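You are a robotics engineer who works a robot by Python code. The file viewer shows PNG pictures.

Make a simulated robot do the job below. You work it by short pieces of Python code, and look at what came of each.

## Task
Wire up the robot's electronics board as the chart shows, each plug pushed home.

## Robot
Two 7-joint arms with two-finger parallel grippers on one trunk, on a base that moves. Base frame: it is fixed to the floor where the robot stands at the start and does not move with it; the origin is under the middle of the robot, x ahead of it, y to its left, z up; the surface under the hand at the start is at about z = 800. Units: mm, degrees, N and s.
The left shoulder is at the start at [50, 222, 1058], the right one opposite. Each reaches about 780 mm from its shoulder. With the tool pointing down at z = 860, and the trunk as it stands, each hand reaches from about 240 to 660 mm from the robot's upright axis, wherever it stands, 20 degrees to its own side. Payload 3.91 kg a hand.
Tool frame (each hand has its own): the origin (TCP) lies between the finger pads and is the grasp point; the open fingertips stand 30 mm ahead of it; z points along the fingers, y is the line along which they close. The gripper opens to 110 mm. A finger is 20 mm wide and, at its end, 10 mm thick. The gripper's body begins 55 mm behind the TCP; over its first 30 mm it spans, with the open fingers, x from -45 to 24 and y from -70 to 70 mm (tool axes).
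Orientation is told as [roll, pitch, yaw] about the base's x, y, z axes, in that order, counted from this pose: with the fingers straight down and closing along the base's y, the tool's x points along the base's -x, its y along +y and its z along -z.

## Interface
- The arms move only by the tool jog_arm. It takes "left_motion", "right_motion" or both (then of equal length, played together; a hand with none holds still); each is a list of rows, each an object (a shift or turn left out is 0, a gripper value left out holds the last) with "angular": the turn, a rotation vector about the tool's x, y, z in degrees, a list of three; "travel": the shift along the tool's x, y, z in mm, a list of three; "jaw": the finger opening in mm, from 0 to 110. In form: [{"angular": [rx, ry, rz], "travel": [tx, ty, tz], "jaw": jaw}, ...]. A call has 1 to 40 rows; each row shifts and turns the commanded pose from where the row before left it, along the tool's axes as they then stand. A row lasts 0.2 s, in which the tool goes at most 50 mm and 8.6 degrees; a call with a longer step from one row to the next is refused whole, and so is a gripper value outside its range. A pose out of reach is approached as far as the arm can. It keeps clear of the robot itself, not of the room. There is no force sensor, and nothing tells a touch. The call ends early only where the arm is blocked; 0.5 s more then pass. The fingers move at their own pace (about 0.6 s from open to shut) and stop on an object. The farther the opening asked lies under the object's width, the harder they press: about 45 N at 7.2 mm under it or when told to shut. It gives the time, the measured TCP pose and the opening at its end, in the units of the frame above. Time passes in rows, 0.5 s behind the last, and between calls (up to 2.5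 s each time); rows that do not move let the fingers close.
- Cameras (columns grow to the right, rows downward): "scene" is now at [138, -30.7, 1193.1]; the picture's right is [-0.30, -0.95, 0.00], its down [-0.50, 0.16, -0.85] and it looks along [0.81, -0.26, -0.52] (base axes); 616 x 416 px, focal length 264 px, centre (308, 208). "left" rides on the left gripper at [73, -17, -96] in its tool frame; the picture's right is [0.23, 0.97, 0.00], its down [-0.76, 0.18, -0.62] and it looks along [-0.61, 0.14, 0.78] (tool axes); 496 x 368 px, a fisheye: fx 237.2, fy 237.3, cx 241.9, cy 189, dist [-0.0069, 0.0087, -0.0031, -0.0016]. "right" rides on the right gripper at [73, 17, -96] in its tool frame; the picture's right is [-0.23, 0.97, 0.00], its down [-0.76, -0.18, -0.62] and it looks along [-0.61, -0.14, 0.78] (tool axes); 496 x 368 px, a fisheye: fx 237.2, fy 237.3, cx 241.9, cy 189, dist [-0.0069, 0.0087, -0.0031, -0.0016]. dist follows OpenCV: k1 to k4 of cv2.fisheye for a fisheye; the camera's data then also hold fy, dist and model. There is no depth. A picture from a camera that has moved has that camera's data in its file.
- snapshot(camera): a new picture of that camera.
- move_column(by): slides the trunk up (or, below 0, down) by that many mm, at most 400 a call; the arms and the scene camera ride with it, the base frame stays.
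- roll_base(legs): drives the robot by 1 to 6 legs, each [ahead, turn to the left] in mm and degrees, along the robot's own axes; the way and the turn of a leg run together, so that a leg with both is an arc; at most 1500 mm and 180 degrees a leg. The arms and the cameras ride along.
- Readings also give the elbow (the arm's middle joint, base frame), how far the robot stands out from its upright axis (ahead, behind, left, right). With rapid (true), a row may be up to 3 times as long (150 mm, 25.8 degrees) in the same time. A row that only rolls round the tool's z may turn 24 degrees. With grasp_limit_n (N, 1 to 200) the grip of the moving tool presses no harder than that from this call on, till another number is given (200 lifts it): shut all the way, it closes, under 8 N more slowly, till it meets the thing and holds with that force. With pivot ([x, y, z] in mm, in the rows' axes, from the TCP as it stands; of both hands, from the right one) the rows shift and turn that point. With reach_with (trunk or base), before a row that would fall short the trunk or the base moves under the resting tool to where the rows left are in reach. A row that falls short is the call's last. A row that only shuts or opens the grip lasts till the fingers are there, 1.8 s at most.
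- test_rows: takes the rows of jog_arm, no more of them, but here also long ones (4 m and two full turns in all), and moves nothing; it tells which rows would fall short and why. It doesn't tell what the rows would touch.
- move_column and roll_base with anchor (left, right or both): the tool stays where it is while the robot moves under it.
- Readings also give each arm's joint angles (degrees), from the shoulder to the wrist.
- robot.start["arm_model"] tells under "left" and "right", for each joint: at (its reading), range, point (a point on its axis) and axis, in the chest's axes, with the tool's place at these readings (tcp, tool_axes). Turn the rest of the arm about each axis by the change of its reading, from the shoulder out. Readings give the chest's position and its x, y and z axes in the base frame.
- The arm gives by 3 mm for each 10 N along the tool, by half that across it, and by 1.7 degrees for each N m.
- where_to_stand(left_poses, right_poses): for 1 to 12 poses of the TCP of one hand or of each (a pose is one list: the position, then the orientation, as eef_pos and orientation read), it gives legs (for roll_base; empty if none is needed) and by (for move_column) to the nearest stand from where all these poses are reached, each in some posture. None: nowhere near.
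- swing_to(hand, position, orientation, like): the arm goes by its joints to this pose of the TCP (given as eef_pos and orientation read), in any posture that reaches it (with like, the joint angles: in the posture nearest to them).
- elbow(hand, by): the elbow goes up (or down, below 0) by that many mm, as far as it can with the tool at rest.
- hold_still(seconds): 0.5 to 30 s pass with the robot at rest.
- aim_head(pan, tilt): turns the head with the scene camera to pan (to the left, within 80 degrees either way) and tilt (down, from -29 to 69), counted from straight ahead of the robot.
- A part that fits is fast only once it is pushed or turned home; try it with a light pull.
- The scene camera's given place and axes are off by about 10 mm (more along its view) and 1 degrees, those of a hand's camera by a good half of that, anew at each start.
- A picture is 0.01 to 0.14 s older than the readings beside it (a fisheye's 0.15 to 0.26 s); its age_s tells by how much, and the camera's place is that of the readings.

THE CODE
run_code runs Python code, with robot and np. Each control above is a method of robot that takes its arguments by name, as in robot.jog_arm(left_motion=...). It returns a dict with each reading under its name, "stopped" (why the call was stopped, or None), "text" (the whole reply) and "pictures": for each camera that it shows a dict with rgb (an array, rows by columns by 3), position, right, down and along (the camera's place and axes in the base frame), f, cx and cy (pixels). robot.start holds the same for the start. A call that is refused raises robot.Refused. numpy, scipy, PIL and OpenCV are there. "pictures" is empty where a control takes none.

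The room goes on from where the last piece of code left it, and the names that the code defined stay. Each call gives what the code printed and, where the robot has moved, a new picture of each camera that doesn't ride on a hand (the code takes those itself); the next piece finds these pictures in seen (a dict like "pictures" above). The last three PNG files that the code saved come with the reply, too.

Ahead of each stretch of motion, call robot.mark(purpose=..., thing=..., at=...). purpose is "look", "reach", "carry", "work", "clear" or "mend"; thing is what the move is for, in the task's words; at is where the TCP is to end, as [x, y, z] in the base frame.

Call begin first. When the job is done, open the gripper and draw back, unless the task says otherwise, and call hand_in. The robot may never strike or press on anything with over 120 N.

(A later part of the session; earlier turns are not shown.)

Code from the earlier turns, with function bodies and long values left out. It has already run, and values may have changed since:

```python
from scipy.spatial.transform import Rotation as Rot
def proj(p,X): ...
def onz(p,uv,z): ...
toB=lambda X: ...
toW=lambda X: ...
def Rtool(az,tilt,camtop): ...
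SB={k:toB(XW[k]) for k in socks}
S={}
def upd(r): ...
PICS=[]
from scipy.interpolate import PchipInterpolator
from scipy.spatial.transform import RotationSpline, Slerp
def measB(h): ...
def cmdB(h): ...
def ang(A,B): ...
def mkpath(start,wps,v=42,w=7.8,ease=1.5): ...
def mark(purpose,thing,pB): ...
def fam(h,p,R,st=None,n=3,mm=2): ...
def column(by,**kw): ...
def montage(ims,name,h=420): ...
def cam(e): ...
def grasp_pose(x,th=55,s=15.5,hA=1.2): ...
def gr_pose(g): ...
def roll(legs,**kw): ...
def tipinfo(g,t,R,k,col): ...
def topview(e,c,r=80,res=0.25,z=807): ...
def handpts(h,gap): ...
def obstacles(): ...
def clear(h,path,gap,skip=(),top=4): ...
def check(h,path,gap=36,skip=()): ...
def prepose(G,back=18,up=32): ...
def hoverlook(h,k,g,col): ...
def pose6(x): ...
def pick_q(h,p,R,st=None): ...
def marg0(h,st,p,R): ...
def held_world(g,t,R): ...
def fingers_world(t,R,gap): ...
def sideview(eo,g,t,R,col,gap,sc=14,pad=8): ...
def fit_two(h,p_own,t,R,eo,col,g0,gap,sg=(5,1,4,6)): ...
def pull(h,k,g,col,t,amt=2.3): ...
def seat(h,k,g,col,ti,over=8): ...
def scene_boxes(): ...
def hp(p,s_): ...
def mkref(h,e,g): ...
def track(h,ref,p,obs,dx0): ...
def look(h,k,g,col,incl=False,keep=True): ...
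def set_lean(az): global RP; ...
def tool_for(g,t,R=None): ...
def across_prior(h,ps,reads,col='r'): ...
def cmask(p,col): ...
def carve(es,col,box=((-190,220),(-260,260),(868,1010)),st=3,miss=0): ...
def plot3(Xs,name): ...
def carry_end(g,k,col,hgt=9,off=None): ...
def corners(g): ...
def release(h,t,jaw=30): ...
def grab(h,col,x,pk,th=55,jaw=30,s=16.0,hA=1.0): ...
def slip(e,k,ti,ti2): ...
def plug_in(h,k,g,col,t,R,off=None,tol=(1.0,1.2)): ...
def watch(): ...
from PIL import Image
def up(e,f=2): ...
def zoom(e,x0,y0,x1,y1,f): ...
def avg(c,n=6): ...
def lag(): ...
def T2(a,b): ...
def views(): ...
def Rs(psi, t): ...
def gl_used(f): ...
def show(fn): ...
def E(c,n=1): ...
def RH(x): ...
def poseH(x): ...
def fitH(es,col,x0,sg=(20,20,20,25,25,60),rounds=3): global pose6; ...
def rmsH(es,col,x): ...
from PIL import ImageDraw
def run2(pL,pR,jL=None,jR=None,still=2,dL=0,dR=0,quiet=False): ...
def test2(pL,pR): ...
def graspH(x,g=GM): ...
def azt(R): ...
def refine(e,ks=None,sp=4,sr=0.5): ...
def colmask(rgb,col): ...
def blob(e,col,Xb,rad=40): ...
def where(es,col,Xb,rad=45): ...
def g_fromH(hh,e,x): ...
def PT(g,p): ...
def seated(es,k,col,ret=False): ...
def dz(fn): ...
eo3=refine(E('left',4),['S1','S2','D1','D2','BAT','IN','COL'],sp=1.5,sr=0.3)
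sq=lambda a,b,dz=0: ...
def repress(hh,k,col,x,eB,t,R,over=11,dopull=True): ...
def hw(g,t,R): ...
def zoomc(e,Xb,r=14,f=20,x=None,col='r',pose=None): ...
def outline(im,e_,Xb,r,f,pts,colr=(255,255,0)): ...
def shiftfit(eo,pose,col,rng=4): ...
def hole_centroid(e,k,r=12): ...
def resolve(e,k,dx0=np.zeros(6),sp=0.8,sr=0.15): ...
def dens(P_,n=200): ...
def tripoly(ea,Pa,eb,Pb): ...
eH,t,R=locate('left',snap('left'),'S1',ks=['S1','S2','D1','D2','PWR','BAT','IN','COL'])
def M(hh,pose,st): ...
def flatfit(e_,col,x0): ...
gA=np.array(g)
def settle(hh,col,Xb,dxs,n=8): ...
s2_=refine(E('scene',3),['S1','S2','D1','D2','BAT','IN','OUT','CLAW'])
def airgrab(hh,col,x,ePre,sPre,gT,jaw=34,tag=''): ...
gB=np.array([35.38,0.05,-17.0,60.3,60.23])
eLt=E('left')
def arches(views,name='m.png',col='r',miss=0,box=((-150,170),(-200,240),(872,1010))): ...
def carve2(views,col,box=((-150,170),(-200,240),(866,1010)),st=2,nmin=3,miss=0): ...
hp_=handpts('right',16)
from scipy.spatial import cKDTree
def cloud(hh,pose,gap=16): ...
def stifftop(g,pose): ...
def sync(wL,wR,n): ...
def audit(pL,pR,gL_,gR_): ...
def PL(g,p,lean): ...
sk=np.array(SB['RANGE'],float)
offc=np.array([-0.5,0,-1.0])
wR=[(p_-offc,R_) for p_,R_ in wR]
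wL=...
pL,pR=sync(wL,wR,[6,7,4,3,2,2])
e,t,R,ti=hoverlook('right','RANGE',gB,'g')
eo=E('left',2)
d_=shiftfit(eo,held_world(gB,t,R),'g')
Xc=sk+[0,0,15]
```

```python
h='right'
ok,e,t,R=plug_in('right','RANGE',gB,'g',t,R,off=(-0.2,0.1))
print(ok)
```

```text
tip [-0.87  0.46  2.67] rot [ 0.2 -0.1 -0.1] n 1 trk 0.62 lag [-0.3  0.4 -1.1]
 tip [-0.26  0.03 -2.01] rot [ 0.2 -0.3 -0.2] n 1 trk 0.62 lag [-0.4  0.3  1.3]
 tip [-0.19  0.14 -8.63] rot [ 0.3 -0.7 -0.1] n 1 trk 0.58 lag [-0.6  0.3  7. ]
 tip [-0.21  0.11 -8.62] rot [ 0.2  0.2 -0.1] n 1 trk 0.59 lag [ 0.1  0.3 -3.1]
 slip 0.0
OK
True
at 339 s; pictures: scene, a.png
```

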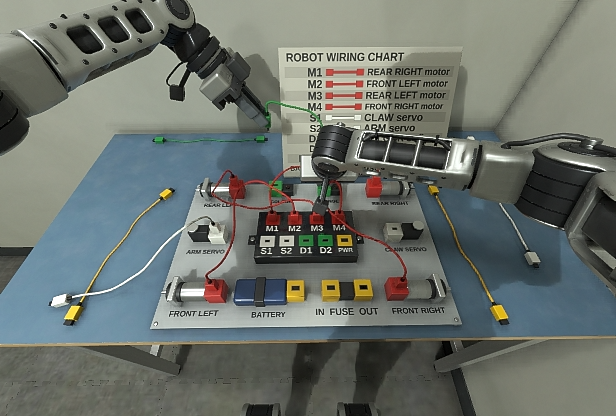

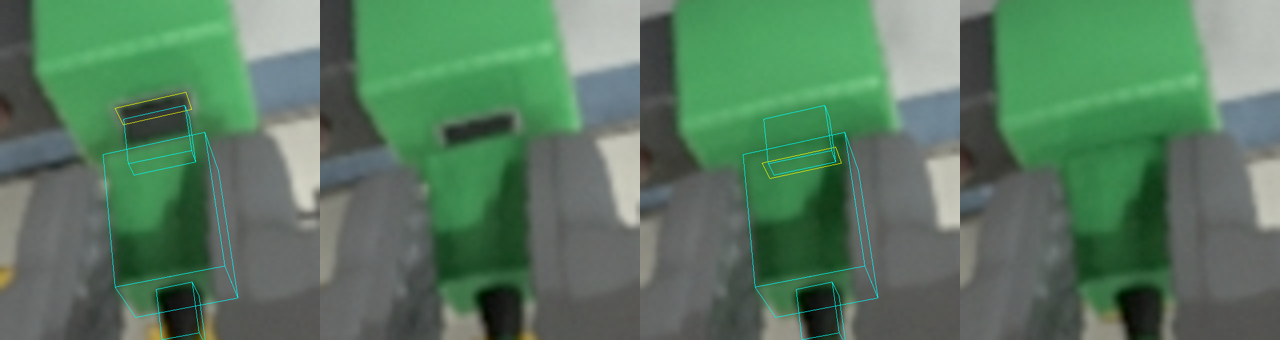

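```python
h='right'
mark('clear','green plug in RANGE',[60,-190,1085])
release('right',t,30)
pc,Rc=cmdB('right')
wR=[(pc+[-17,0,24],Rc),(pc+[-28,18,55],Rc),(pc+[-34,20,130],Rtool(5,28,False)),(np.array([75,-70,1070.]),Rtool(35,28,False)),(np.array([60,-190,1085.]),Rtool(80,30,False))]
pR=mkpath(cmdB('right'),wR,v=32); check('right',pR,gap=30,skip=('RANGE','plugRANGE'))
h='left'; set_lean(0); sk=np.array(SB['D2'],float); offL=np.array([-1.5,-1.5,3.0])
wL=[PL(gA,(120,60,990),-60),PL(gA,(40,30,975),-15),PL(gA,(-18,8,915),0),PL(gA,(-27,-15,872),0),PL(gA,sk+[0,0,8.8+9],0)]
wL=[(p_-offL,R_) for p_,R_ in wL]
pL=mkpath(cmdB('left'),wL,v=24); check('left',pL,gap=16,skip=('D2',))
dl=len(pR)-5; pL2=[cmdB('left')]*dl+pL; pR2=pR+[pR[-1]]*(len(pL2)-len(pR))
print([int(cKDTree(cloud('left',a)).query(cloud('right',b))[0].min()) for a,b in zip(pL2,pR2)])
print([int(np.linalg.norm(stifftop(gA,a)-(np.array(SB['RANGE'])+[0,0,56]))) for a in pL]); print(len(pL2),test2(pL2,pR2))
```

```text
16 rows; margin 41 | every row is in reach | [('finger', 'RANGEm', 14.9, 0), ('finger', 'board', 45.4, 0), ('finger', 'table', 49.9, 0), ('finger', 'COLm', 55.5, 0)]
19 rows; margin 23 | every row is in reach | [('finger', 'hub', 20.7, 18), ('finger', 'plugM3', 42.1, 18), ('finger', 'plugM4', 42.5, 18), ('finger', 'plugM2', 47.0, 16)]
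[70, 72, 61, 64, 58, 59, 74, 97, 120, 141, 165, 180, 191, 201, 208, 206, 193, 181, 169, 158, 149, 141, 138, 138, 140, 143, 145, 146, 143, 142]
[193, 192, 189, 187, 185, 183, 182, 180, 180, 180, 181, 181, 180, 179, 175, 169, 164, 160, 159]
30 every row is in reach
at 341 s; pictures: scene
```

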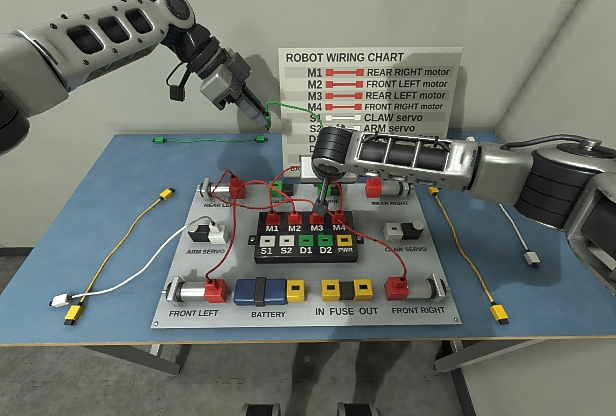

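```python
mark('clear','green plug in RANGE',pR[-1][0])
run2([],pR[:dl],still=0,quiet=True)
mark('carry','green plug for D2',wL[-1][0])
run2(pL,pR[dl:])
h='left'
e,t,R,ti=hoverlook('left','D2',gA,'g')
eo=E('right',2)
Image.fromarray(up(eo['p'],2)).save('a_right.png'); Image.fromarray(up(e['p'],2)).save('a_left.png')
print(hole_centroid(e,'D2'),e['obs'].get('D2'),t-measB('left')[0])
```

```text
left at [-49.  -39.5 888.9] err [-2.4 -1.1  0.9] [ 0.1  0.5 -0.1] gap 15.9 q [84, 3, -116, 108, 42, -82, 118]
right at [  60.5 -189.6 1084.7] err [ 0.5  0.4 -0.3] [-0.1  0.3  0. ] gap 30.8 q [80, 51, -67, 92, 104, -82, -40]
 tip [-1.18  0.11  7.56] rot [ 0.   0.4 -0.2] n 7 trk -1 lag [-2.3 -1.4  1.7]
  seen ['BAT', 'CLAW', 'PWR', 'D2', 'D1', 'S2', 'S1']
(array([252.57539168, 120.70386435]), array([253.55289177, 121.22678869])) [253.49597548 121.26807843] [ 0.0670125  -0.25305809  0.79270937]
at 348 s; pictures: scene, a.png, a_right.png, a_left.png
```

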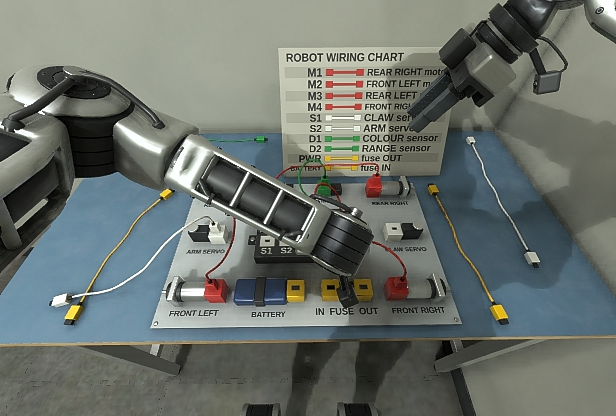

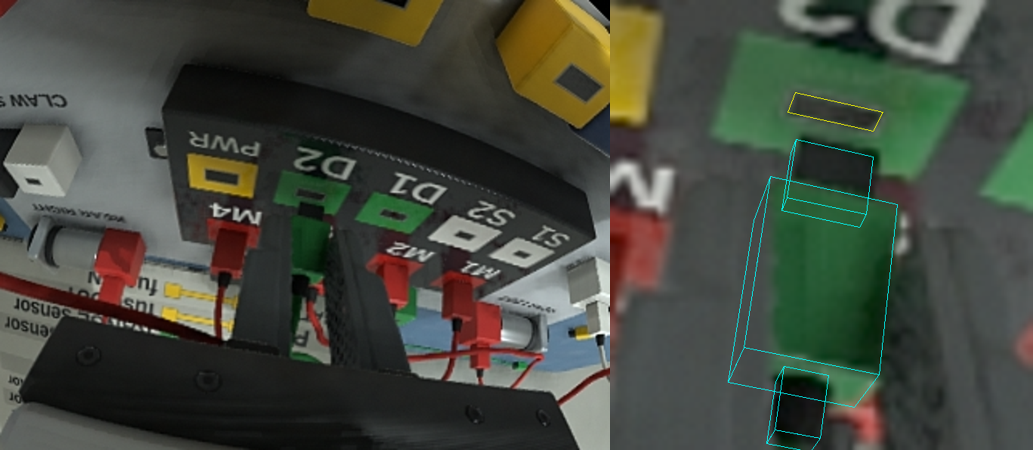

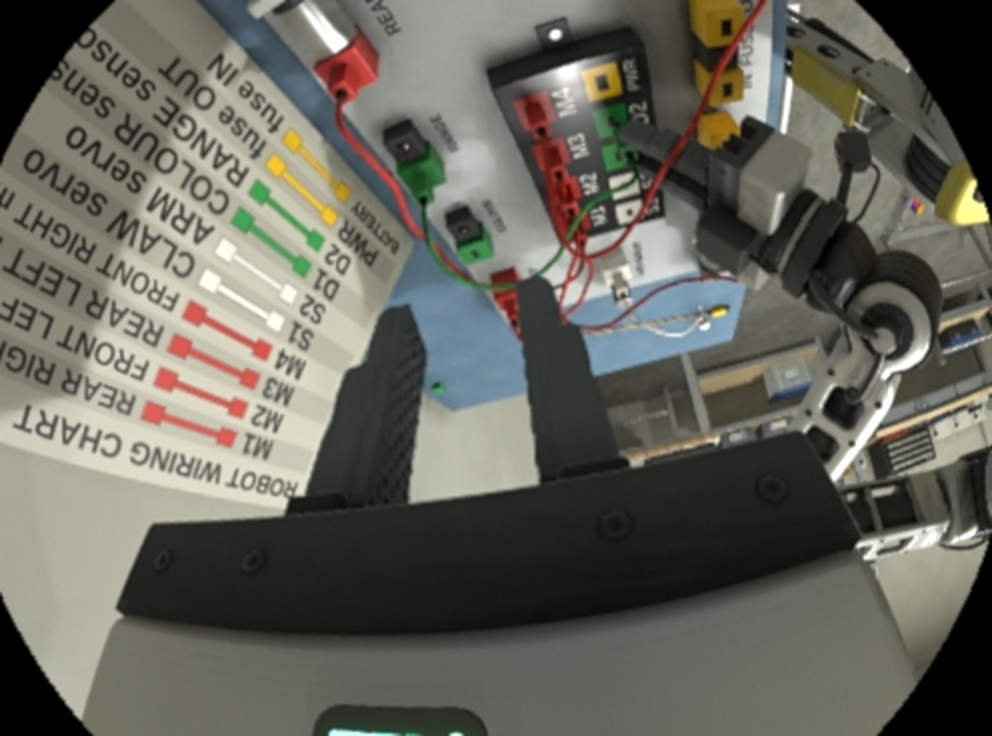

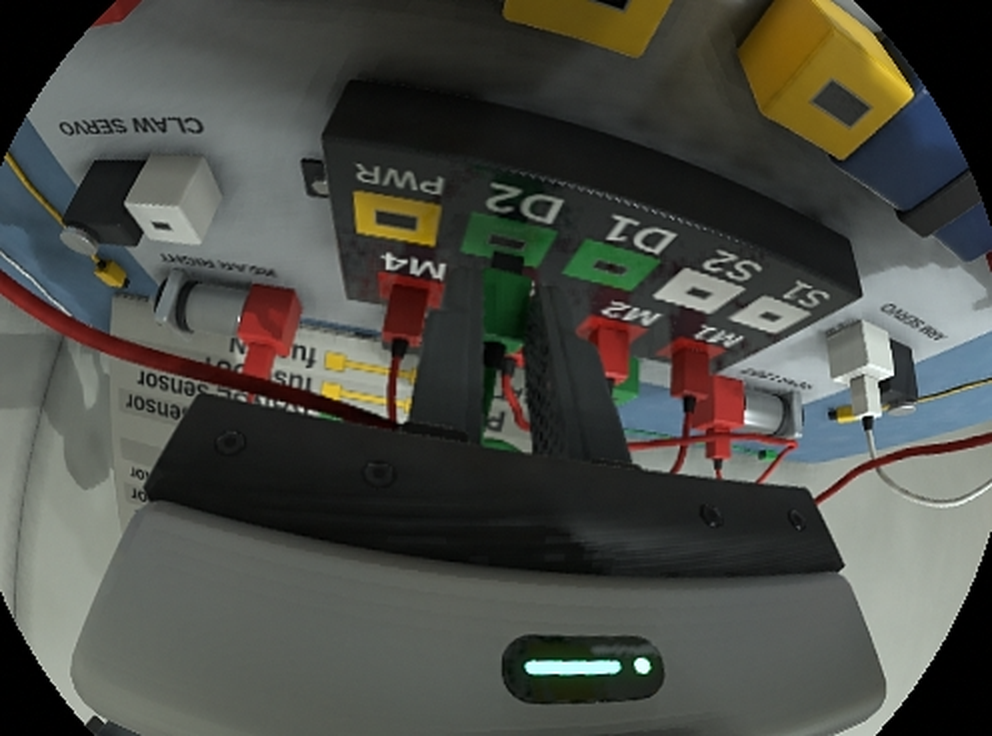

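```python
refine(eo,['COL','PWR','S2','S1','OUT','IN'],sp=1.5,sr=0.3)
g2,sd=fit_two('left',e['p'],t,R,eo,'g',gA,S['left_finger_gap']); print(gA.round(2),np.round(g2,2),np.round(sd,2),tipinfo(g2,t,R,'D2','g'))
Xc=sk+[0,0,18]
Image.fromarray(np.hstack([zoomc(eo,Xc,20,10),outline(zoomc(eo,Xc,20,10,pose=held_world(gA,t,R),col='g'),eo,Xc,20,10,[sk+[2*i_,5.3*j_,0] for i_,j_ in((1,1),(1,-1),(-1,-1),(-1,1))]),zoomc(eo,Xc,20,10,pose=held_world(g2,t,R),col='g')])).save('m.png')
eK=E('left',4); eK['dx']=e['dx']
for kk,cc in (('ARM','w'),('M1','r'),('M4','r'),('M2','r')): print(kk,round(seated([eK],kk,cc),2))
print('RANGE',seated([eo],'RANGE','g'),'RR',seated([eo],'RR','r'))
ska=np.array(SB['ARM'],float)
Image.fromarray(np.hstack([zoomc(eK,ska+[0,0,8],25,10),zoomc(eK,ska+[0,0,8],25,10,[*ska,0,0,0],'w')])).save('m2.png')
```

```text
refine ['COL', 'PWR', 'S1', 'OUT', 'IN'] [-2.71 -0.65  0.38 -0.06  0.1   0.1 ] rms px 0.4
[ 35.61  -0.06 -21.05  54.85  54.85] [ 35.57   0.43 -20.72  53.67  54.85] [0.16 0.18 0.17 0.49] (array([-1.69559081,  0.60328579,  7.59926597]), array([ 0.03326769,  1.62030669, -0.15838535]))
ARM 0.57
M1 0.82
M4 0.41
M2 0.89
RANGE -0.3838727322471766 RR -0.7296509753099034
at 348 s; pictures: m.png, m2.png
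```

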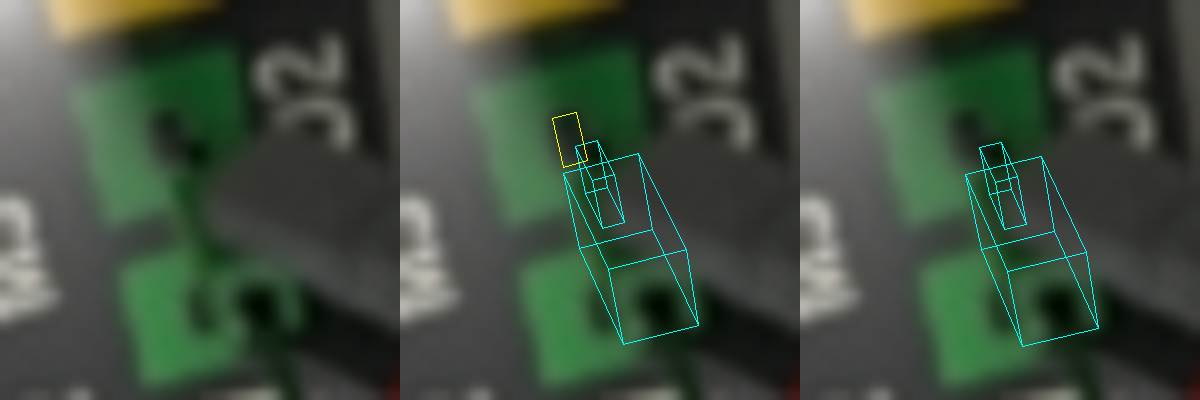

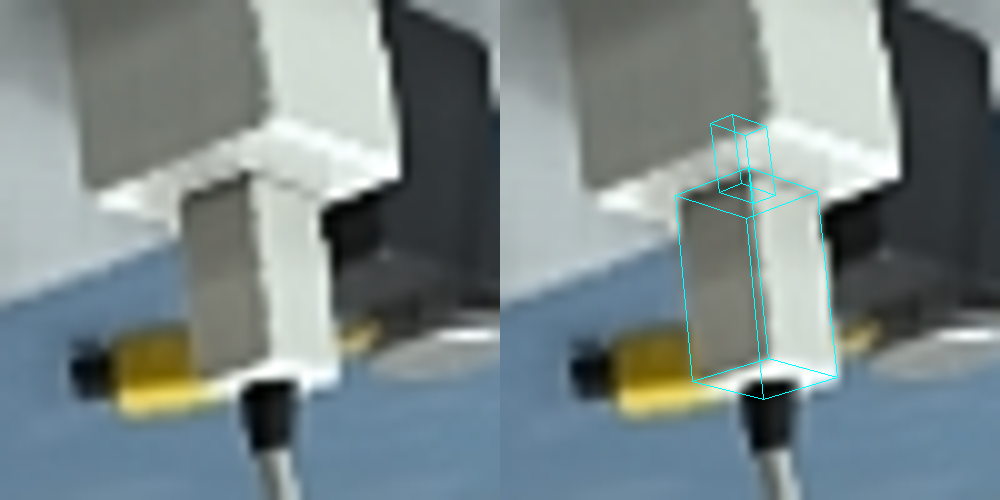

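```python
h='left'; set_lean(0)
ok,e,t,R=plug_in('left','D2',gA,'g',t,R,off=(0.2,-0.1))
print(ok)
```

```text
tip [ 0.94 -0.03  2.78] rot [ 0.  -0.1 -0.2] n 6 trk 0.92 lag [-1.7 -1.2  2.2]
 tip [ 0.67 -0.23 -2.36] rot [-0.1 -0.5 -0.1] n 5 trk 0.86 lag [-1.6 -1.3  4.2]
 tip [ 0.67 -0.66 -9.  ] rot [-0.2 -1.1  0. ] n 6 trk 0.77 lag [-2.1 -1.7  9.7]
 tip [ 0.58 -0.62 -8.94] rot [-0.2 -0.1 -0. ] n 5 trk 0.84 lag [-1.4 -1.6  0.3]
 slip 0.02
OK
True
at 352 s; pictures: scene, a.png
```

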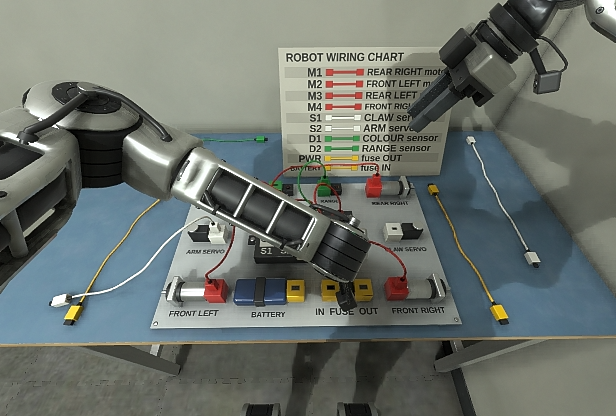

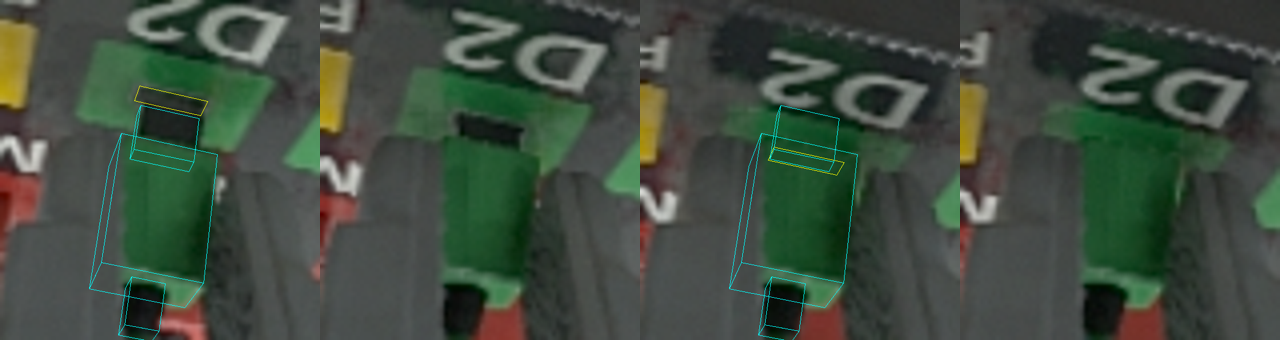

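```python
tD2=t.copy()
xr,r_,im1=flatfit(s2_,'g',(350,135,-90)); xl,r2,im2=flatfit(s2_,'g',(350,460,90)); print(xr,r_,xl,r2)
eW=eo  # right hand now
xr2,r3,im3=flatfit(refine({'cam':'left','p':eLw},['COL','S2','D1'],1.5,.3),'g',xr) if 'eLw' in globals() else (None,None,[])
montage(im1+im2,'m.png',300)
tv=topview(s2_,(300,300),220,0.5); Image.fromarray(np.asarray(tv).astype(np.uint8)).save('m2.png')
print({k_:v_ for k_,v_ in obstacles().items() if k_ in('back','chart','right','table')})
dz(clear)
```

```text
[346.20265129 122.52415146 -89.23922332] 1.0469166875193245 [347.20710415 449.2275808   91.53857392] 1.3401315070654374
{'table': (-215, 385, -600, 600, 800.5), 'chart': (195, 400, -365, 60, 1066), 'back': (400, 900, -2000, 2000, 3000)}
clear: obstacles call0 =>O; handpts h, gap call2 =>parts; build_map0 =>best; enumerate path call1 get_iter for_iter(to L9) unpack_sequence2 =>i; unpack_sequence2 =>p, R; parts .items call0 get_iter for_iter(to L8) unpack_sequence2 =>nm, X; X, R .T @ p + =>W; O .items call0 get_iter for_iter(to L7) unpack_sequence2 =>k; unpack_sequence5 =>u0; =>u1; =>v0; =>v1; =>z; k, skip contains_op0 pop_jump_if_false(to L4) jump_backward(to L3) k 'chart' compare_op(bool(==)) pop_jump_if_false(to L5) 195 np .clip W None None build_slice2 2 build_tuple2 [] 800 - 0 266 call3 0.55 * + =>u0; np .stack np .maximum u0, W None None build_slice2 0 build_tuple2 [] - W None None build_slice2 0 build_tuple2 [] u1 - call2 np .maximum v0 W None None build_slice2 1 build_tuple2 [] - W None None build_slice2 1 build_tuple2 [] v1 - call2 W None None build_slice2 2 build_tuple2 [] z - build_list3 1 call2 =>d; np .linalg .norm np .maximum d 0 call2 1 ('axis',) call2 np .minimum d .max 1 call1 0 call2 + .min call0 =>dd; nm, k build_tuple2 best contains_op1 pop_jump_if_true(to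 L6) dd best, nm k build_tuple2 [] 0 [] compare_op(bool(<)) pop_jump_if_true(to L6) jump_backward(to L3) dd i build_tuple2 best, nm k build_tuple2 store_subscr jump_backward(to L3) end_for ; jump_backward(to L2) end_for ; jump_backward(to L1) end_for ; sorted best .items call0 <code object <lambda> at 0x7fc12e2b11b0, file "code47", line 24> make_function ('key',) call2 None top binary_slice get_iter a b d i swap5 build_list0 swap2 get_iter for_iter(to L11) unpack_sequence2 unpack_sequence2 =>a; =>b; unpack_sequence2 =>d; =>i; a b round float d call1 1 call2 i build_tuple4 list_append2 jump_backward(to L10) end_for ; swap5 =>i; =>d; =>b; =>a; RET; swap2 ; swap5 =>i; =>d; =>b; =>a; reraise0
at 352 s; pictures: m.png, m2.png
```

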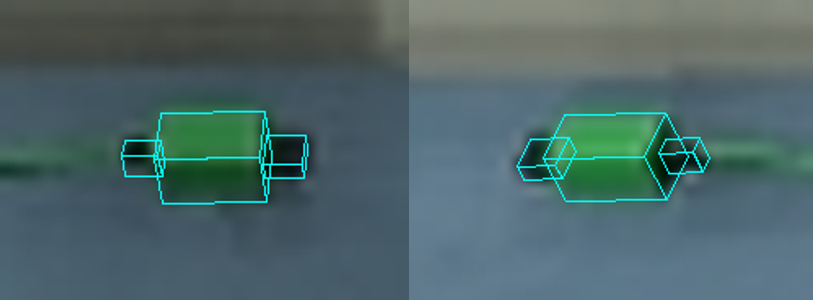

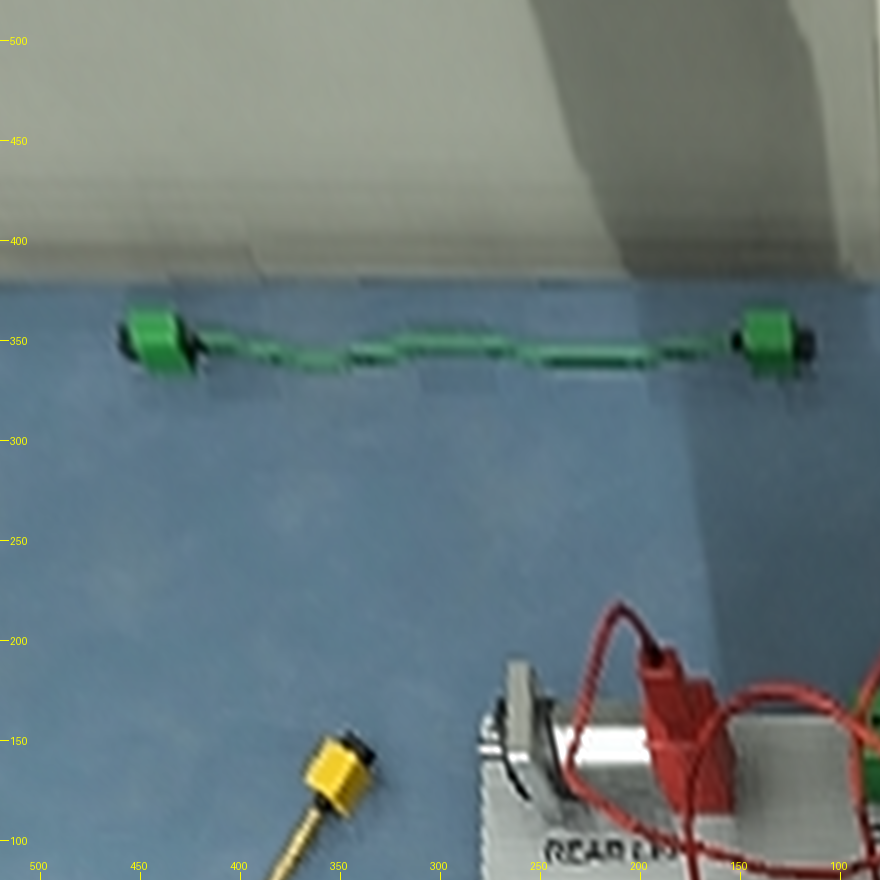

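```python
im=s2_['p']['rgb']; Image.fromarray(zoom(s2_['p'],0,225,60,275,12)).save('m.png')
for px in [(2,256.5),(15,256.5),(2,248),(20,247.5)]: print(px,toB(np.array(onz(cam(s2_),px,0)).ravel()).round(0))
def gpose(x,delta,th=55):
    # grasp about the plug's body centre with the hand's azimuth off by delta
    a=np.radians(x[2]); c=np.array(x[:2])-11.5*np.array([np.cos(a),np.sin(a)]); b=np.radians(x[2]+delta)
    return grasp_pose(np.r_[c+11.5*np.array([np.cos(b),np.sin(b)]),x[2]+delta],th,16,1.0)
for nm,x_,dl_ in (('right plug',xr,[15,20,25]),('left plug',xl,[-15,-20,-25])):
    for d_1 in dl_:
        G=gpose(x_,d_1); print(nm,d_1,G[0].round(0),clear('left',[G],34,top=3))
        best_=[]
        for hd in (0,-10,-20,-30,-40):
            for u_ in (-435,-410):
                for v_ in (0,100):
                    ms=[M('left',G,(u_,v_,hd,z_)) for z_ in (1000,1050,1100,1150)]
                    if max(ms)>0: best_.append(((u_,v_,hd),ms))
        print('   ',best_[:8])
```

```text
(2, 256.5) [ 398. 1671.   -0.]
(15, 256.5) [ 397. 1600.    0.]
(2, 248) [ 451. 1708.    0.]
(20, 247.5) [ 453. 1609.    0.]
right plug 15 [340. 156. 828.] [('finger', 'table', 2.0, 0), ('body', 'back', 7.2, 0), ('body', 'table', 22.1, 0)]
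    [((-435, 100, -30), [1, -99, -99, -99]), ((-410, 0, -30), [12, 3, -99, -99]), ((-410, 100, -30), [24, 18, 8, -99]), ((-435, 0, -40), [5, -99, -99, -99]), ((-435, 100, -40), [23, 17, 6, -99]), ((-410, 0, -40), [25, 20, 9, -99]), ((-410, 100, -40), [36, 32, 25, 13])]
right plug 20 [338. 156. 828.] [('finger', 'table', 2.0, 0), ('body', 'back', 13.5, 0), ('body', 'table', 22.1, 0)]
    [((-410, 100, -20), [12, 4, -99, -99]), ((-435, 0, -30), [2, -99, -99, -99]), ((-435, 100, -30), [17, 10, -99, -99]), ((-410, 0, -30), [23, 18, 7, -99]), ((-410, 100, -30), [32, 28, 20, 5]), ((-435, 0, -40), [19, 13, 0, -99]), ((-435, 100, -40), [32, 27, 19, 4]), ((-410, 0, -40), [33, 29, 21, 8])]
right plug 25 [336. 155. 828.] [('finger', 'table', 2.0, 0), ('body', 'back', 20.1, 0), ('body', 'table', 22.1, 0)]
    [((-410, 0, -20), [16, 10, -99, -99]), ((-410, 100, -20), [23, 18, 7, -99]), ((-435, 0, -30), [17, 11, -8, -99]), ((-435, 100, -30), [26, 22, 12, -99]), ((-410, 0, -30), [32, 28, 20, 5]), ((-410, 100, -30), [39, 35, 29, 18]), ((-435, 0, -40), [29, 24, 16, -3]), ((-435, 100, -40), [39, 35, 28, 17])]
left plug -15 [342. 415. 828.] [('finger', 'table', 2.0, 0), ('body', 'back', 3.0, 0), ('body', 'table', 22.1, 0)]
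    [((-410, 0, -30), [12, 4, -99, -99]), ((-410, 100, -30), [19, 13, -1, -99]), ((-435, 0, -40), [8, -1, -99, -99]), ((-435, 100, -40), [20, 14, 0, -99]), ((-410, 0, -40), [27, 22, 12, -99]), ((-410, 100, -40), [25, 29, 22, 9])]
left plug -20 [340. 416. 828.] [('finger', 'table', 2.0, 0), ('body', 'back', 9.1, 0), ('body', 'table', 22.1, 0)]
    [((-410, 100, -20), [3, -99, -99, -99]), ((-435, 100, -30), [11, 2, -99, -99]), ((-410, 0, -30), [23, 17, 6, -99]), ((-410, 100, -30), [28, 24, 15, -7]), ((-435, 0, -40), [20, 14, 0, -99]), ((-435, 100, -40), [29, 24, 16, -4]), ((-410, 0, -40), [34, 30, 22, 9]), ((-410, 100, -40), [26, 31, 31, 21])]
left plug -25 [338. 416. 828.] [('finger', 'table', 2.0, 0), ('body', 'back', 15.5, 0), ('body', 'table', 22.1, 0)]
    [((-410, 0, -20), [13, 5, -99, -99]), ((-410, 100, -20), [17, 11, -8, -99]), ((-435, 0, -30), [15, 7, -99, -99]), ((-435, 100, -30), [22, 16, 5, -99]), ((-410, 0, -30), [30, 26, 18, 1]), ((-410, 100, -30), [30, 32, 25, 12]), ((-435, 0, -40), [28, 23, 14, -99]), ((-435, 100, -40), [31, 32, 25, 13])]
at 352 s; pictures: m.png
```

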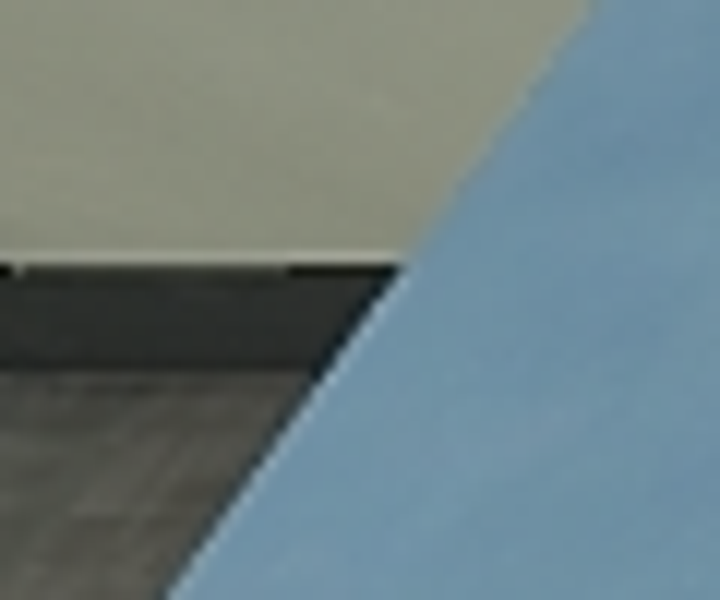

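```python
print(S['head pan, tilt'])
mark('look','room for turning the base',cmdB('left')[0])
r=robot.aim_head(pan=0,tilt=69); upd(r)
robot.hold_still(seconds=0.5)
sK=E('scene',2); Image.fromarray(up(sK['p'],2)).save('a_scene.png')
Image.fromarray(up(eLt['p'],2)).save('a_left.png')
```

```text
[0.1, 52.0]
at 354 s; pictures: scene, a_scene.png, a_left.png
```

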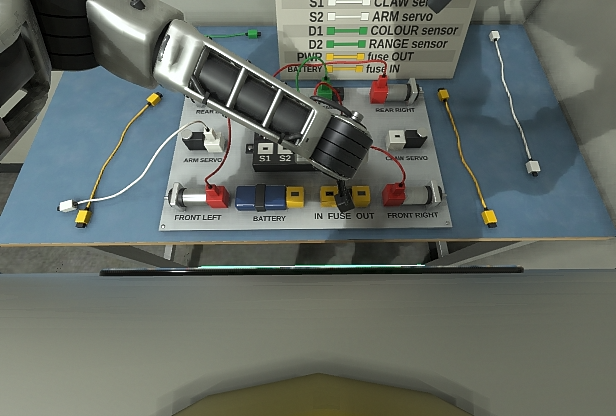

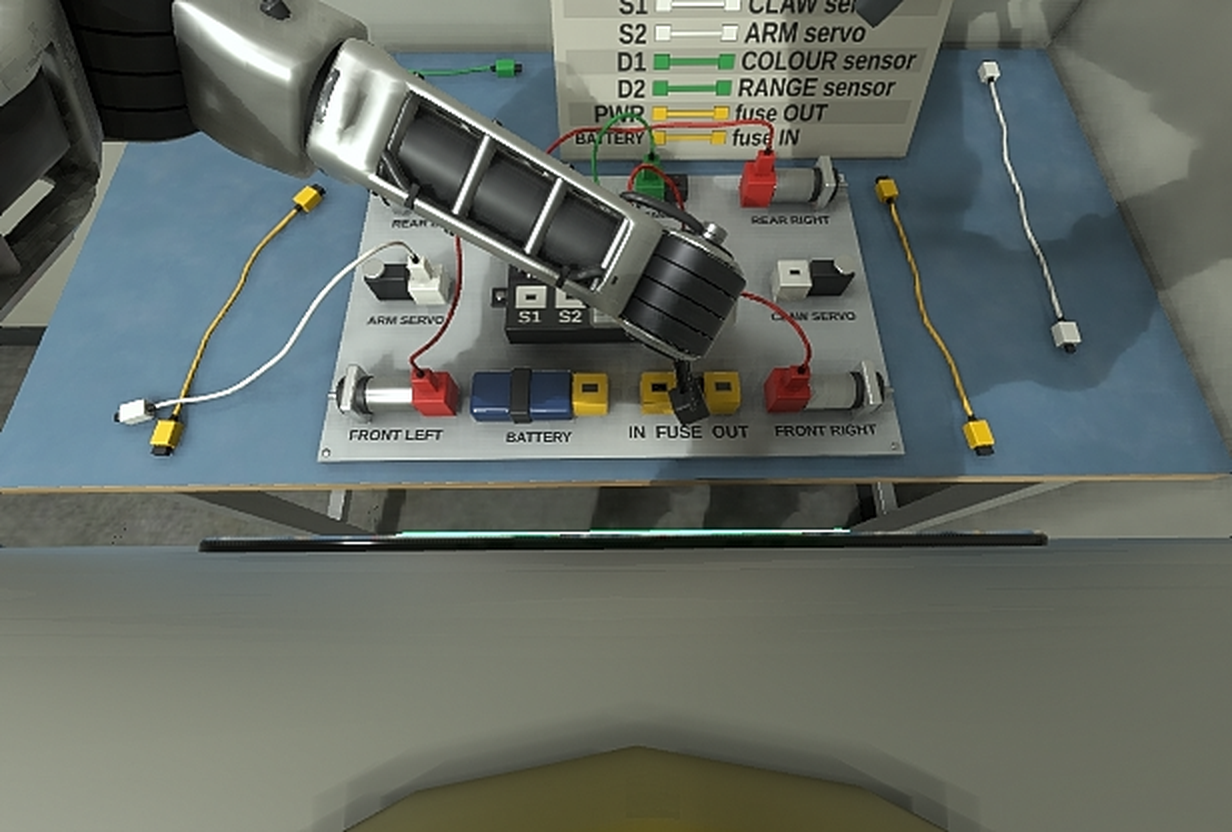

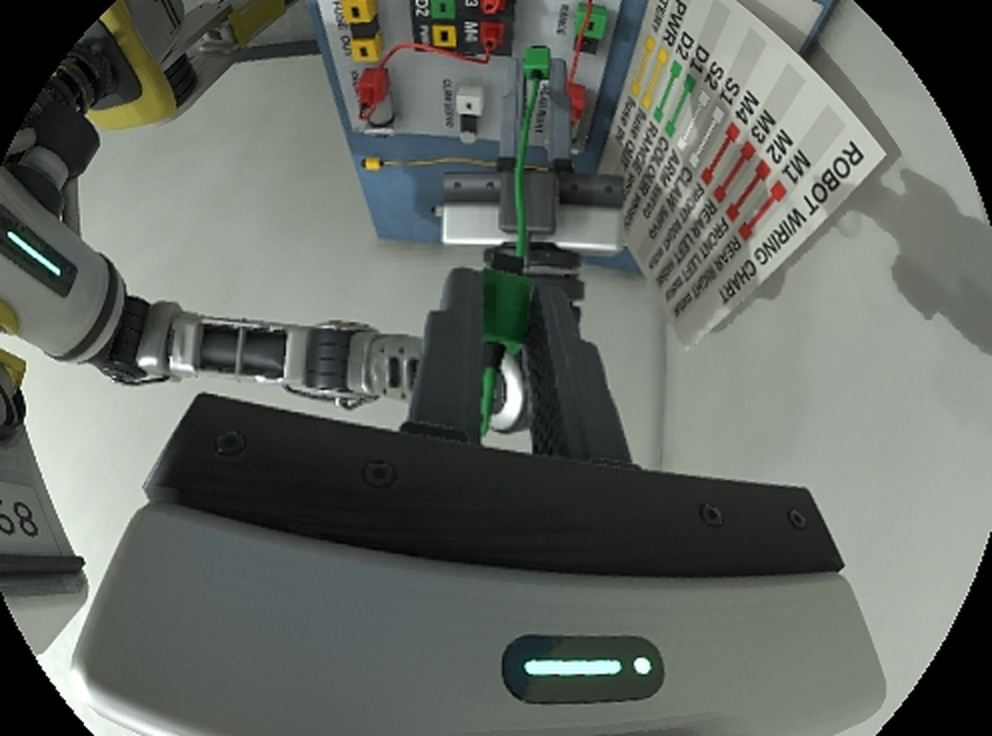

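```python
r=robot.aim_head(pan=0,tilt=52); upd(r)
eFL=[q for q in PICS if q['cam']=='left' and 'FL' in q['obs']]
print(len(eFL),[toB(q['p']['position']).round(0) for q in eFL][-4:], toB(eo3['p']['position']).round(0), toB(eH['p']['position']).round(0), toB(eLt['p']['position']).round(0))
def lines_(e_,us=(-215,-260,-300,-340),v=0,zs=(500,600,700,800,900)):
    I=Image.fromarray(up(e_['p'],2)); dr=ImageDraw.Draw(I); cm=cam(e_)
    for u_ in us:
        P_=np.array([[u_,v,z_] for z_ in np.arange(200,1001,20.)]); uv=np.array(proj(cm,toW(P_)))*2; dr.line([tuple(q) for q in uv],fill=(0,255,255)); dr.text(tuple(uv[-6]),str(u_),fill=(255,255,0))
    for z_ in zs:
        P_=np.array([[u_,v,z_] for u_ in np.arange(-450,-200,10.)]); uv=np.array(proj(cm,toW(P_)))*2; dr.line([tuple(q) for q in uv],fill=(255,0,255)); dr.text(tuple(uv[-1]),str(z_),fill=(255,255,0))
    return np.array(I)[:, :520]
Image.fromarray(np.hstack([lines_(eFL[-1],v=60),lines_(eo3,v=60),lines_(eLt,v=60)])).save('m.png')
```

```text
8 [array([  4., 334., 992.]), array([  3., 334., 992.]), array([  -4.,  322., 1111.]), array([-143.,  311.,  922.])] [ -86.  355. 1049.] [-19. 333. 926.] [  91.  220. 1318.]
at 355 s; pictures: scene, m.png
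```

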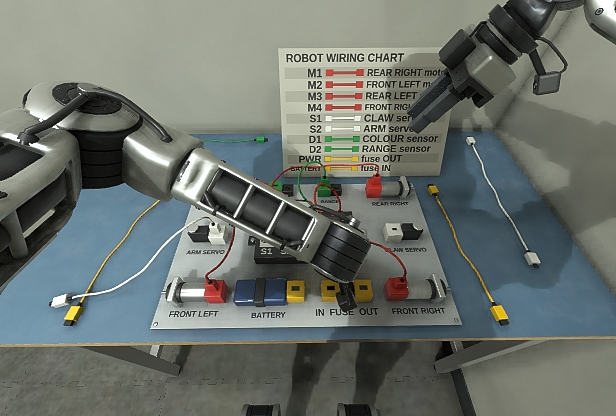

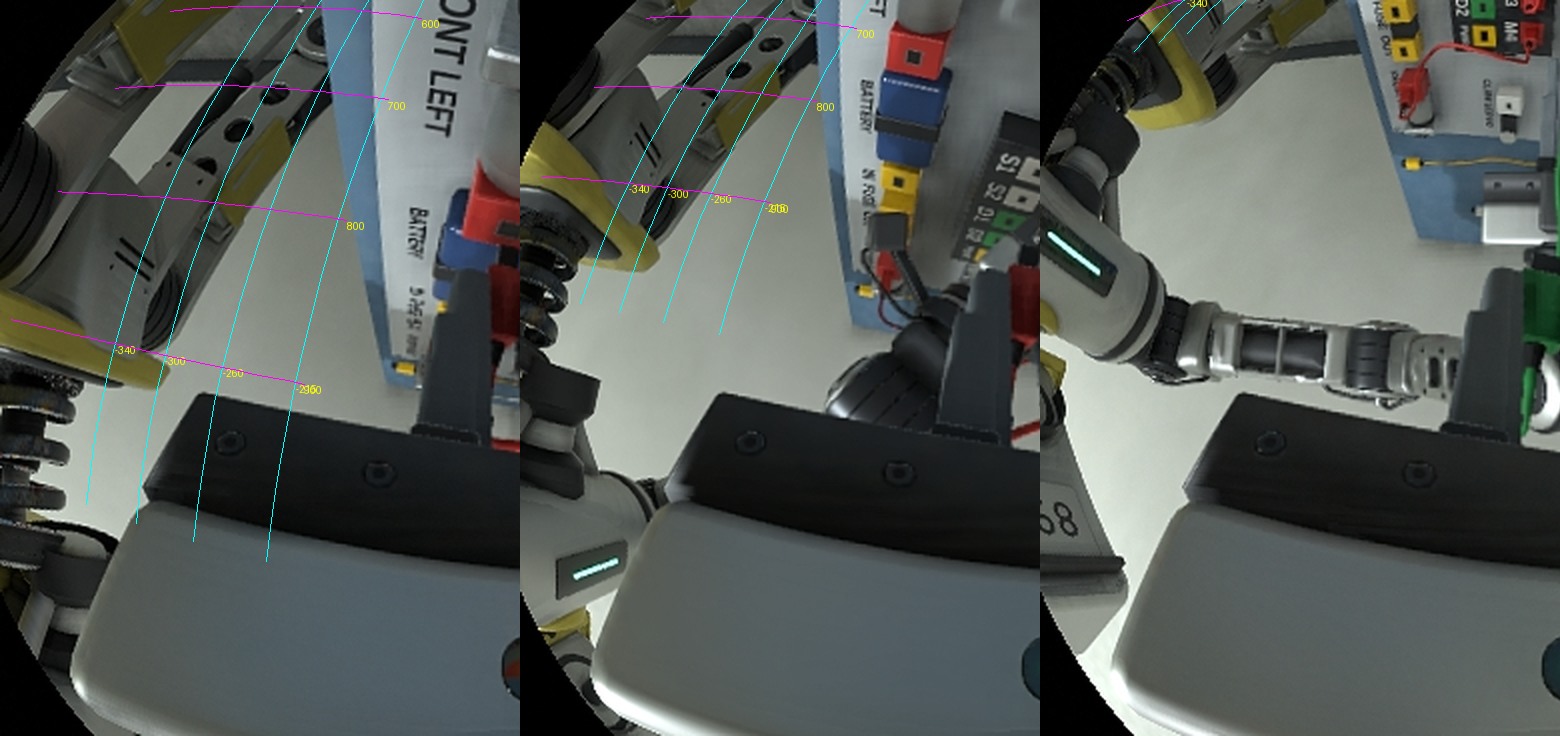

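```python
h='left'
GG=gpose(xl,-24); preG=prepose(GG); print(GG[0],preG[0],azt(GG[1]))
for st in [(-435,0,-42,1060),(-435,0,-45,1060),(-435,0,-45,1030),(-435,0,-50,1060)]:
    print(st,M('left',GG,st),M('left',preG,st))
fam('left',*GG,st=(-435,0,-45,1050))
mid=(np.array([110,300,1040.]),Rs(-105,-35))
for st in [(-435,0,0,1203),(-435,0,-20,1203),(-435,0,-45,1203),(-435,0,-45,1050)]:
    print(st,M('left',mid,st)); fam('left',*mid,st=st)
pc,Rc=cmdB('left')
wL=[(pc+[-17,0,24],Rc),(pc+[-32,8,70],Rc),(np.array([-65,40,1020.]),Rs(-15,22)),(np.array([10,190,1060.]),Rs(-60,-5)),mid]
path=mkpath(cmdB('left'),wL,v=40); check('left',path,gap=30,skip=('D2','plugD2'))
dz(roll); dz(column)
```

```text
[338.59902631 416.16348192 827.89881353] [336.53589501 411.17314233 859.89881353] (np.float64(68.0), np.float64(55.0))
(-435, 0, -42, 1060) 22 28
(-435, 0, -45, 1060) 24 30
(-435, 0, -45, 1030) 28 32
(-435, 0, -50, 1060) 27 32
  br 0 psi 24.0 40.0 best 9 [100, 47, 137, 46, 150, -30, -89] el [54, 148, 1069]
  br 0 psi 68.0 308.0 best 26 [79, 38, 107, 46, -135, -33, -125] el [52, 107, 1002]
  br 1 psi 24.0 212.0 best 26 [88, 41, 119, 46, 16, 29, 69] el [55, 118, 1034]
  br 1 psi 260.0 308.0 best 26 [61, 82, -82, 46, -137, 68, 97] el [3, 288, 1022]
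(-435, 0, 0, 1203) 24
  br 0 psi 152.0 168.0 best 7 [50, -15, 13, 82, -57, -107, -134] el [-152, 148, 1033]
  br 0 psi 260.0 316.0 best 24 [109, 32, -121, 82, 79, -90, -58] el [-135, 367, 1277]
  br 1 psi 152.0 168.0 best 7 [50, -15, 13, 82, 123, 107, 46] el [-152, 148, 1033]
  br 1 psi 260.0 316.0 best 24 [109, 32, -121, 82, -101, 90, 122] el [-135, 367, 1277]
(-435, 0, -20, 1203) 15
  br 0 psi 44.0 52.0 best 4 [122, -18, 132, 104, -152, -30, -124] el [-104, 32, 1345]
  br 0 psi 128.0 160.0 best 12 [47, -10, 37, 104, -67, -103, -150] el [-111, 78, 1015]
  br 0 psi 268.0 292.0 best 15 [118, 68, -126, 104, 70, -100, -53] el [-109, 404, 1252]
  br 1 psi 32.0 52.0 best 8 [127, -14, 138, 104, 12, 28, 68] el [-104, 53, 1366]
  br 1 psi 128.0 160.0 best 12 [47, -10, 37, 104, 113, 103, 30] el [-111, 78, 1015]
  br 1 psi 268.0 292.0 best 15 [118, 68, -126, 104, -110, 100, 127] el [-109, 404, 1252]
  br 2 psi 284.0 328.0 best 22 [-42, 124, 23, 104, 82, -84, -49] el [-107, 374, 1321]
  br 3 psi 284.0 328.0 best 22 [-42, 124, 23, 104, -98, 84, 131] el [-107, 374, 1321]
(-435, 0, -45, 1203) -2
  br 0 psi 0.0 24.0 best 24 [146, 18, 122, 119, 136, -17, -74] el [-49, 81, 1426]
  br 0 psi 40.0 56.0 best 20 [127, 8, 114, 119, -136, -17, -152] el [-32, -3, 1373]
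  br 0 psi 140.0 160.0 best 7 [39, 13, 62, 119, -60, -106, -165] el [-52, 48, 986]
  br 0 psi 352.0 356.0 best 6 [164, 30, 128, 119, 103, -35, -50] el [-71, 178, 1440]
  br 1 psi 0.0 160.0 best 25 [143, 16, 121, 119, -32, 15, 96] el [-46, 65, 1420]
  br 1 psi 352.0 356.0 best 6 [164, 30, 128, 119, -77, 35, 130] el [-71, 178, 1440]
  br 2 psi 264.0 344.0 best 25 [45, 120, -65, 119, 73, -87, -52] el [-118, 373, 1305]
  br 3 psi 264.0 344.0 best 25 [45, 120, -65, 119, -107, 87, 128] el [-118, 373, 1305]
(-435, 0, -45, 1050) -20
  br 0 psi 8.0 16.0 best 6 [162, 4, 115, 111, 157, -40, -106] el [-146, 78, 1329]
  br 0 psi 44.0 72.0 best 16 [134, -4, 94, 111, -148, -43, -152] el [-89, -30, 1256]
  br 1 psi 8.0 144.0 best 29 [90, 7, 61, 111, 79, 82, -1] el [3, -48, 1061]
  br 2 psi 280.0 312.0 best 15 [39, 131, -39, 111, 89, -100, -68] el [-154, 361, 1205]
  br 3 psi 280.0 312.0 best 15 [39, 131, -39, 111, -91, 100, 112] el [-154, 361, 1205]
20 rows; margin 17 | every row is in reach | [('finger', 'hub', 17.8, 0), ('finger', 'board', 49.8, 0), ('finger', 'plugM4', 51.1, 0), ('finger', 'plugM3', 51.5, 0)]
roll: upd robot .roll_base () 'legs' legs get_iter a b swap3 build_list0 swap2 get_iter for_iter(to L2) unpack_sequence2 =>a, b; float a call1 float b call1 build_list2 list_append2 jump_backward(to L1) end_for ; swap3 =>b; =>a; build_map1 kw dict_merge1 call1 call1 =>r; ARM get_iter for_iter(to L5) =>h_; kw .get 'anchor' call1 h_ 'both' build_tuple2 contains_op1 pop_jump_if_true(to L4) jump_backward(to L3) meas h_ call1 CMD h_ store_subscr jump_backward(to L3) end_for ; print 'roll' r 'stopped' [] np .round chest call0 1 call2 call3 ; r RET; swap2 ; swap3 =>b; =>a; reraise0

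column: S 'chest position' [] 2 [] =>z0; upd robot .move_column () 'by' float by call1 build_map1 kw dict_merge1 call1 call1 =>r; ARM get_iter for_iter(to L3) =>h; kw .get 'anchor' call1 h 'both' build_tuple2 contains_op1 pop_jump_if_true(to L2) jump_backward(to L1) meas h call1 CMD h store_subscr jump_backward(to L1) end_for ; print 'column' r 'stopped' [] S 'chest position' [] S 'trunk travel left (down, up)' [] call4 ; r RET;
at 355 s; pictures: scene
```

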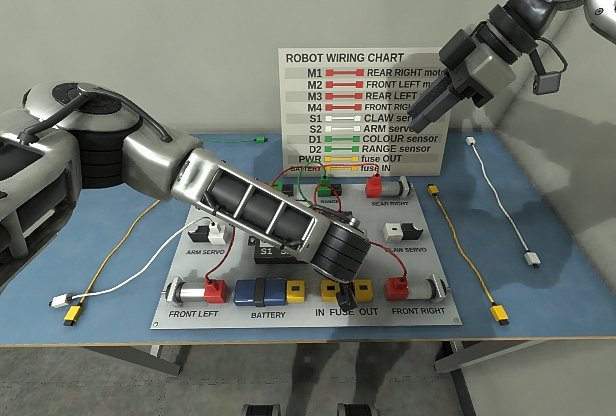

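```python
GR=gpose(xr,24); preR=prepose(GR); print(GR[0],azt(GR[1]))
for nm,G_1 in (('right plug',GR),('left plug',GG)):
    for st in [(-435,0,-45,1050),(-400,0,-25,1050),(-360,0,-10,1050),(-345,0,0,1050),(-330,0,0,1030)]:
        print(nm,st,M('left',G_1,st)); fam('left',*G_1,st=st)
```

```text
[336.27495715 155.21626867 827.89881353] (np.float64(-65.0), np.float64(55.0))
right plug (-435, 0, -45, 1050) 26
  br 0 psi 24.0 288.0 best 26 [28, 51, 42, 46, 66, -88, 105] el [-6, 224, 900]
  br 1 psi 24.0 104.0 best 25 [90, 44, 122, 46, 119, 89, -117] el [55, 135, 1040]
  br 1 psi 144.0 304.0 best 26 [28, 51, 42, 46, -114, 88, -75] el [-6, 224, 900]
  br 2 psi 320.0 348.0 best 4 [-61, 108, 0, 46, -147, -58, 71] el [21, 259, 1076]
  br 3 psi 320.0 348.0 best 4 [-61, 108, 0, 46, 33, 58, -109] el [21, 259, 1076]
right plug (-400, 0, -25, 1050) 25
  br 0 psi 36.0 288.0 best 25 [88, 17, 119, 45, -56, -86, 68] el [36, 159, 1033]
  br 1 psi 36.0 104.0 best 25 [88, 17, 119, 45, 124, 86, -112] el [36, 159, 1033]
  br 1 psi 144.0 316.0 best 25 [51, 27, 30, 45, -134, 89, -76] el [-6, 223, 901]
right plug (-360, 0, -10, 1050) 21
  br 0 psi 36.0 288.0 best 21 [89, 1, 122, 42, -59, -81, 70] el [24, 182, 1034]
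  br 0 psi 320.0 320.0 best 3 [95, 32, -144, 42, -159, -50, 81] el [9, 310, 1057]
  br 1 psi 36.0 104.0 best 21 [89, 1, 122, 42, 121, 81, -110] el [24, 182, 1034]
  br 1 psi 144.0 320.0 best 21 [58, 11, 25, 42, -142, 87, -77] el [-8, 228, 912]
right plug (-345, 0, 0, 1050) 2
  br 0 psi 36.0 284.0 best 2 [87, 0, 141, 23, -79, -71, 78] el [2, 236, 1021]
  br 0 psi 320.0 324.0 best 2 [88, 14, -144, 23, -157, -59, 86] el [-4, 283, 1023]
  br 1 psi 36.0 104.0 best 2 [87, 0, 141, 23, 101, 71, -102] el [2, 236, 1021]
  br 1 psi 144.0 324.0 best 2 [70, 0, 38, 23, -160, 80, -85] el [-10, 237, 962]
right plug (-330, 0, 0, 1030) 20
  br 0 psi 36.0 288.0 best 20 [63, -2, 30, 40, 26, -89, 101] el [-6, 220, 911]
  br 0 psi 320.0 320.0 best 3 [96, 20, -143, 40, -160, -51, 85] el [4, 313, 1044]
  br 1 psi 36.0 104.0 best 15 [93, -8, 129, 40, 114, 78, -108] el [17, 197, 1032]
  br 1 psi 144.0 320.0 best 20 [62, 1, 19, 40, -142, 87, -75] el [-9, 236, 905]
left plug (-435, 0, -45, 1050) 26
  br 0 psi 24.0 40.0 best 9 [100, 47, 137, 46, 150, -30, -89] el [54, 148, 1069]
  br 0 psi 68.0 308.0 best 26 [79, 38, 107, 46, -135, -33, -125] el [52, 107, 1002]
  br 1 psi 24.0 212.0 best 26 [88, 41, 119, 46, 16, 29, 69] el [55, 118, 1034]
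  br 1 psi 260.0 308.0 best 26 [61, 82, -82, 46, -137, 68, 97] el [3, 288, 1022]
left plug (-400, 0, -25, 1050) 23
  br 0 psi 36.0 40.0 best 6 [95, 21, 139, 43, 157, -36, -89] el [37, 173, 1059]
  br 0 psi 72.0 316.0 best 23 [81, 13, 102, 43, -140, -39, -116] el [31, 140, 1002]
  br 1 psi 36.0 212.0 best 23 [89, 16, 122, 43, 6, 35, 78] el [36, 152, 1036]
  br 1 psi 260.0 316.0 best 23 [80, 55, -99, 43, -139, 73, 98] el [4, 313, 1014]
left plug (-360, 0, -10, 1050) 18
  br 0 psi 36.0 40.0 best 5 [93, 4, 141, 38, 159, -41, -89] el [26, 194, 1051]
  br 0 psi 72.0 320.0 best 18 [81, -3, 99, 38, -144, -43, -110] el [19, 165, 1000]
  br 1 psi 36.0 212.0 best 18 [89, 1, 126, 38, 0, 40, 83] el [24, 179, 1035]
  br 1 psi 260.0 320.0 best 18 [79, 35, -93, 38, -145, 75, 96] el [1, 319, 1000]
left plug (-345, 0, 0, 1050) -99
  none
left plug (-330, 0, 0, 1030) 16
  br 0 psi 36.0 40.0 best 3 [94, -6, 141, 36, 161, -44, -92] el [18, 202, 1037]
  br 0 psi 72.0 320.0 best 16 [67, -7, 41, 36, -85, -62, -119] el [0, 201, 928]
  br 1 psi 36.0 212.0 best 16 [67, -7, 41, 36, 95, 62, 61] el [0, 201, 928]
  br 1 psi 256.0 320.0 best 16 [81, 23, -91, 36, -147, 77, 93] el [-2, 320, 985]
at 355 s; pictures: none, as the robot has not moved
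```

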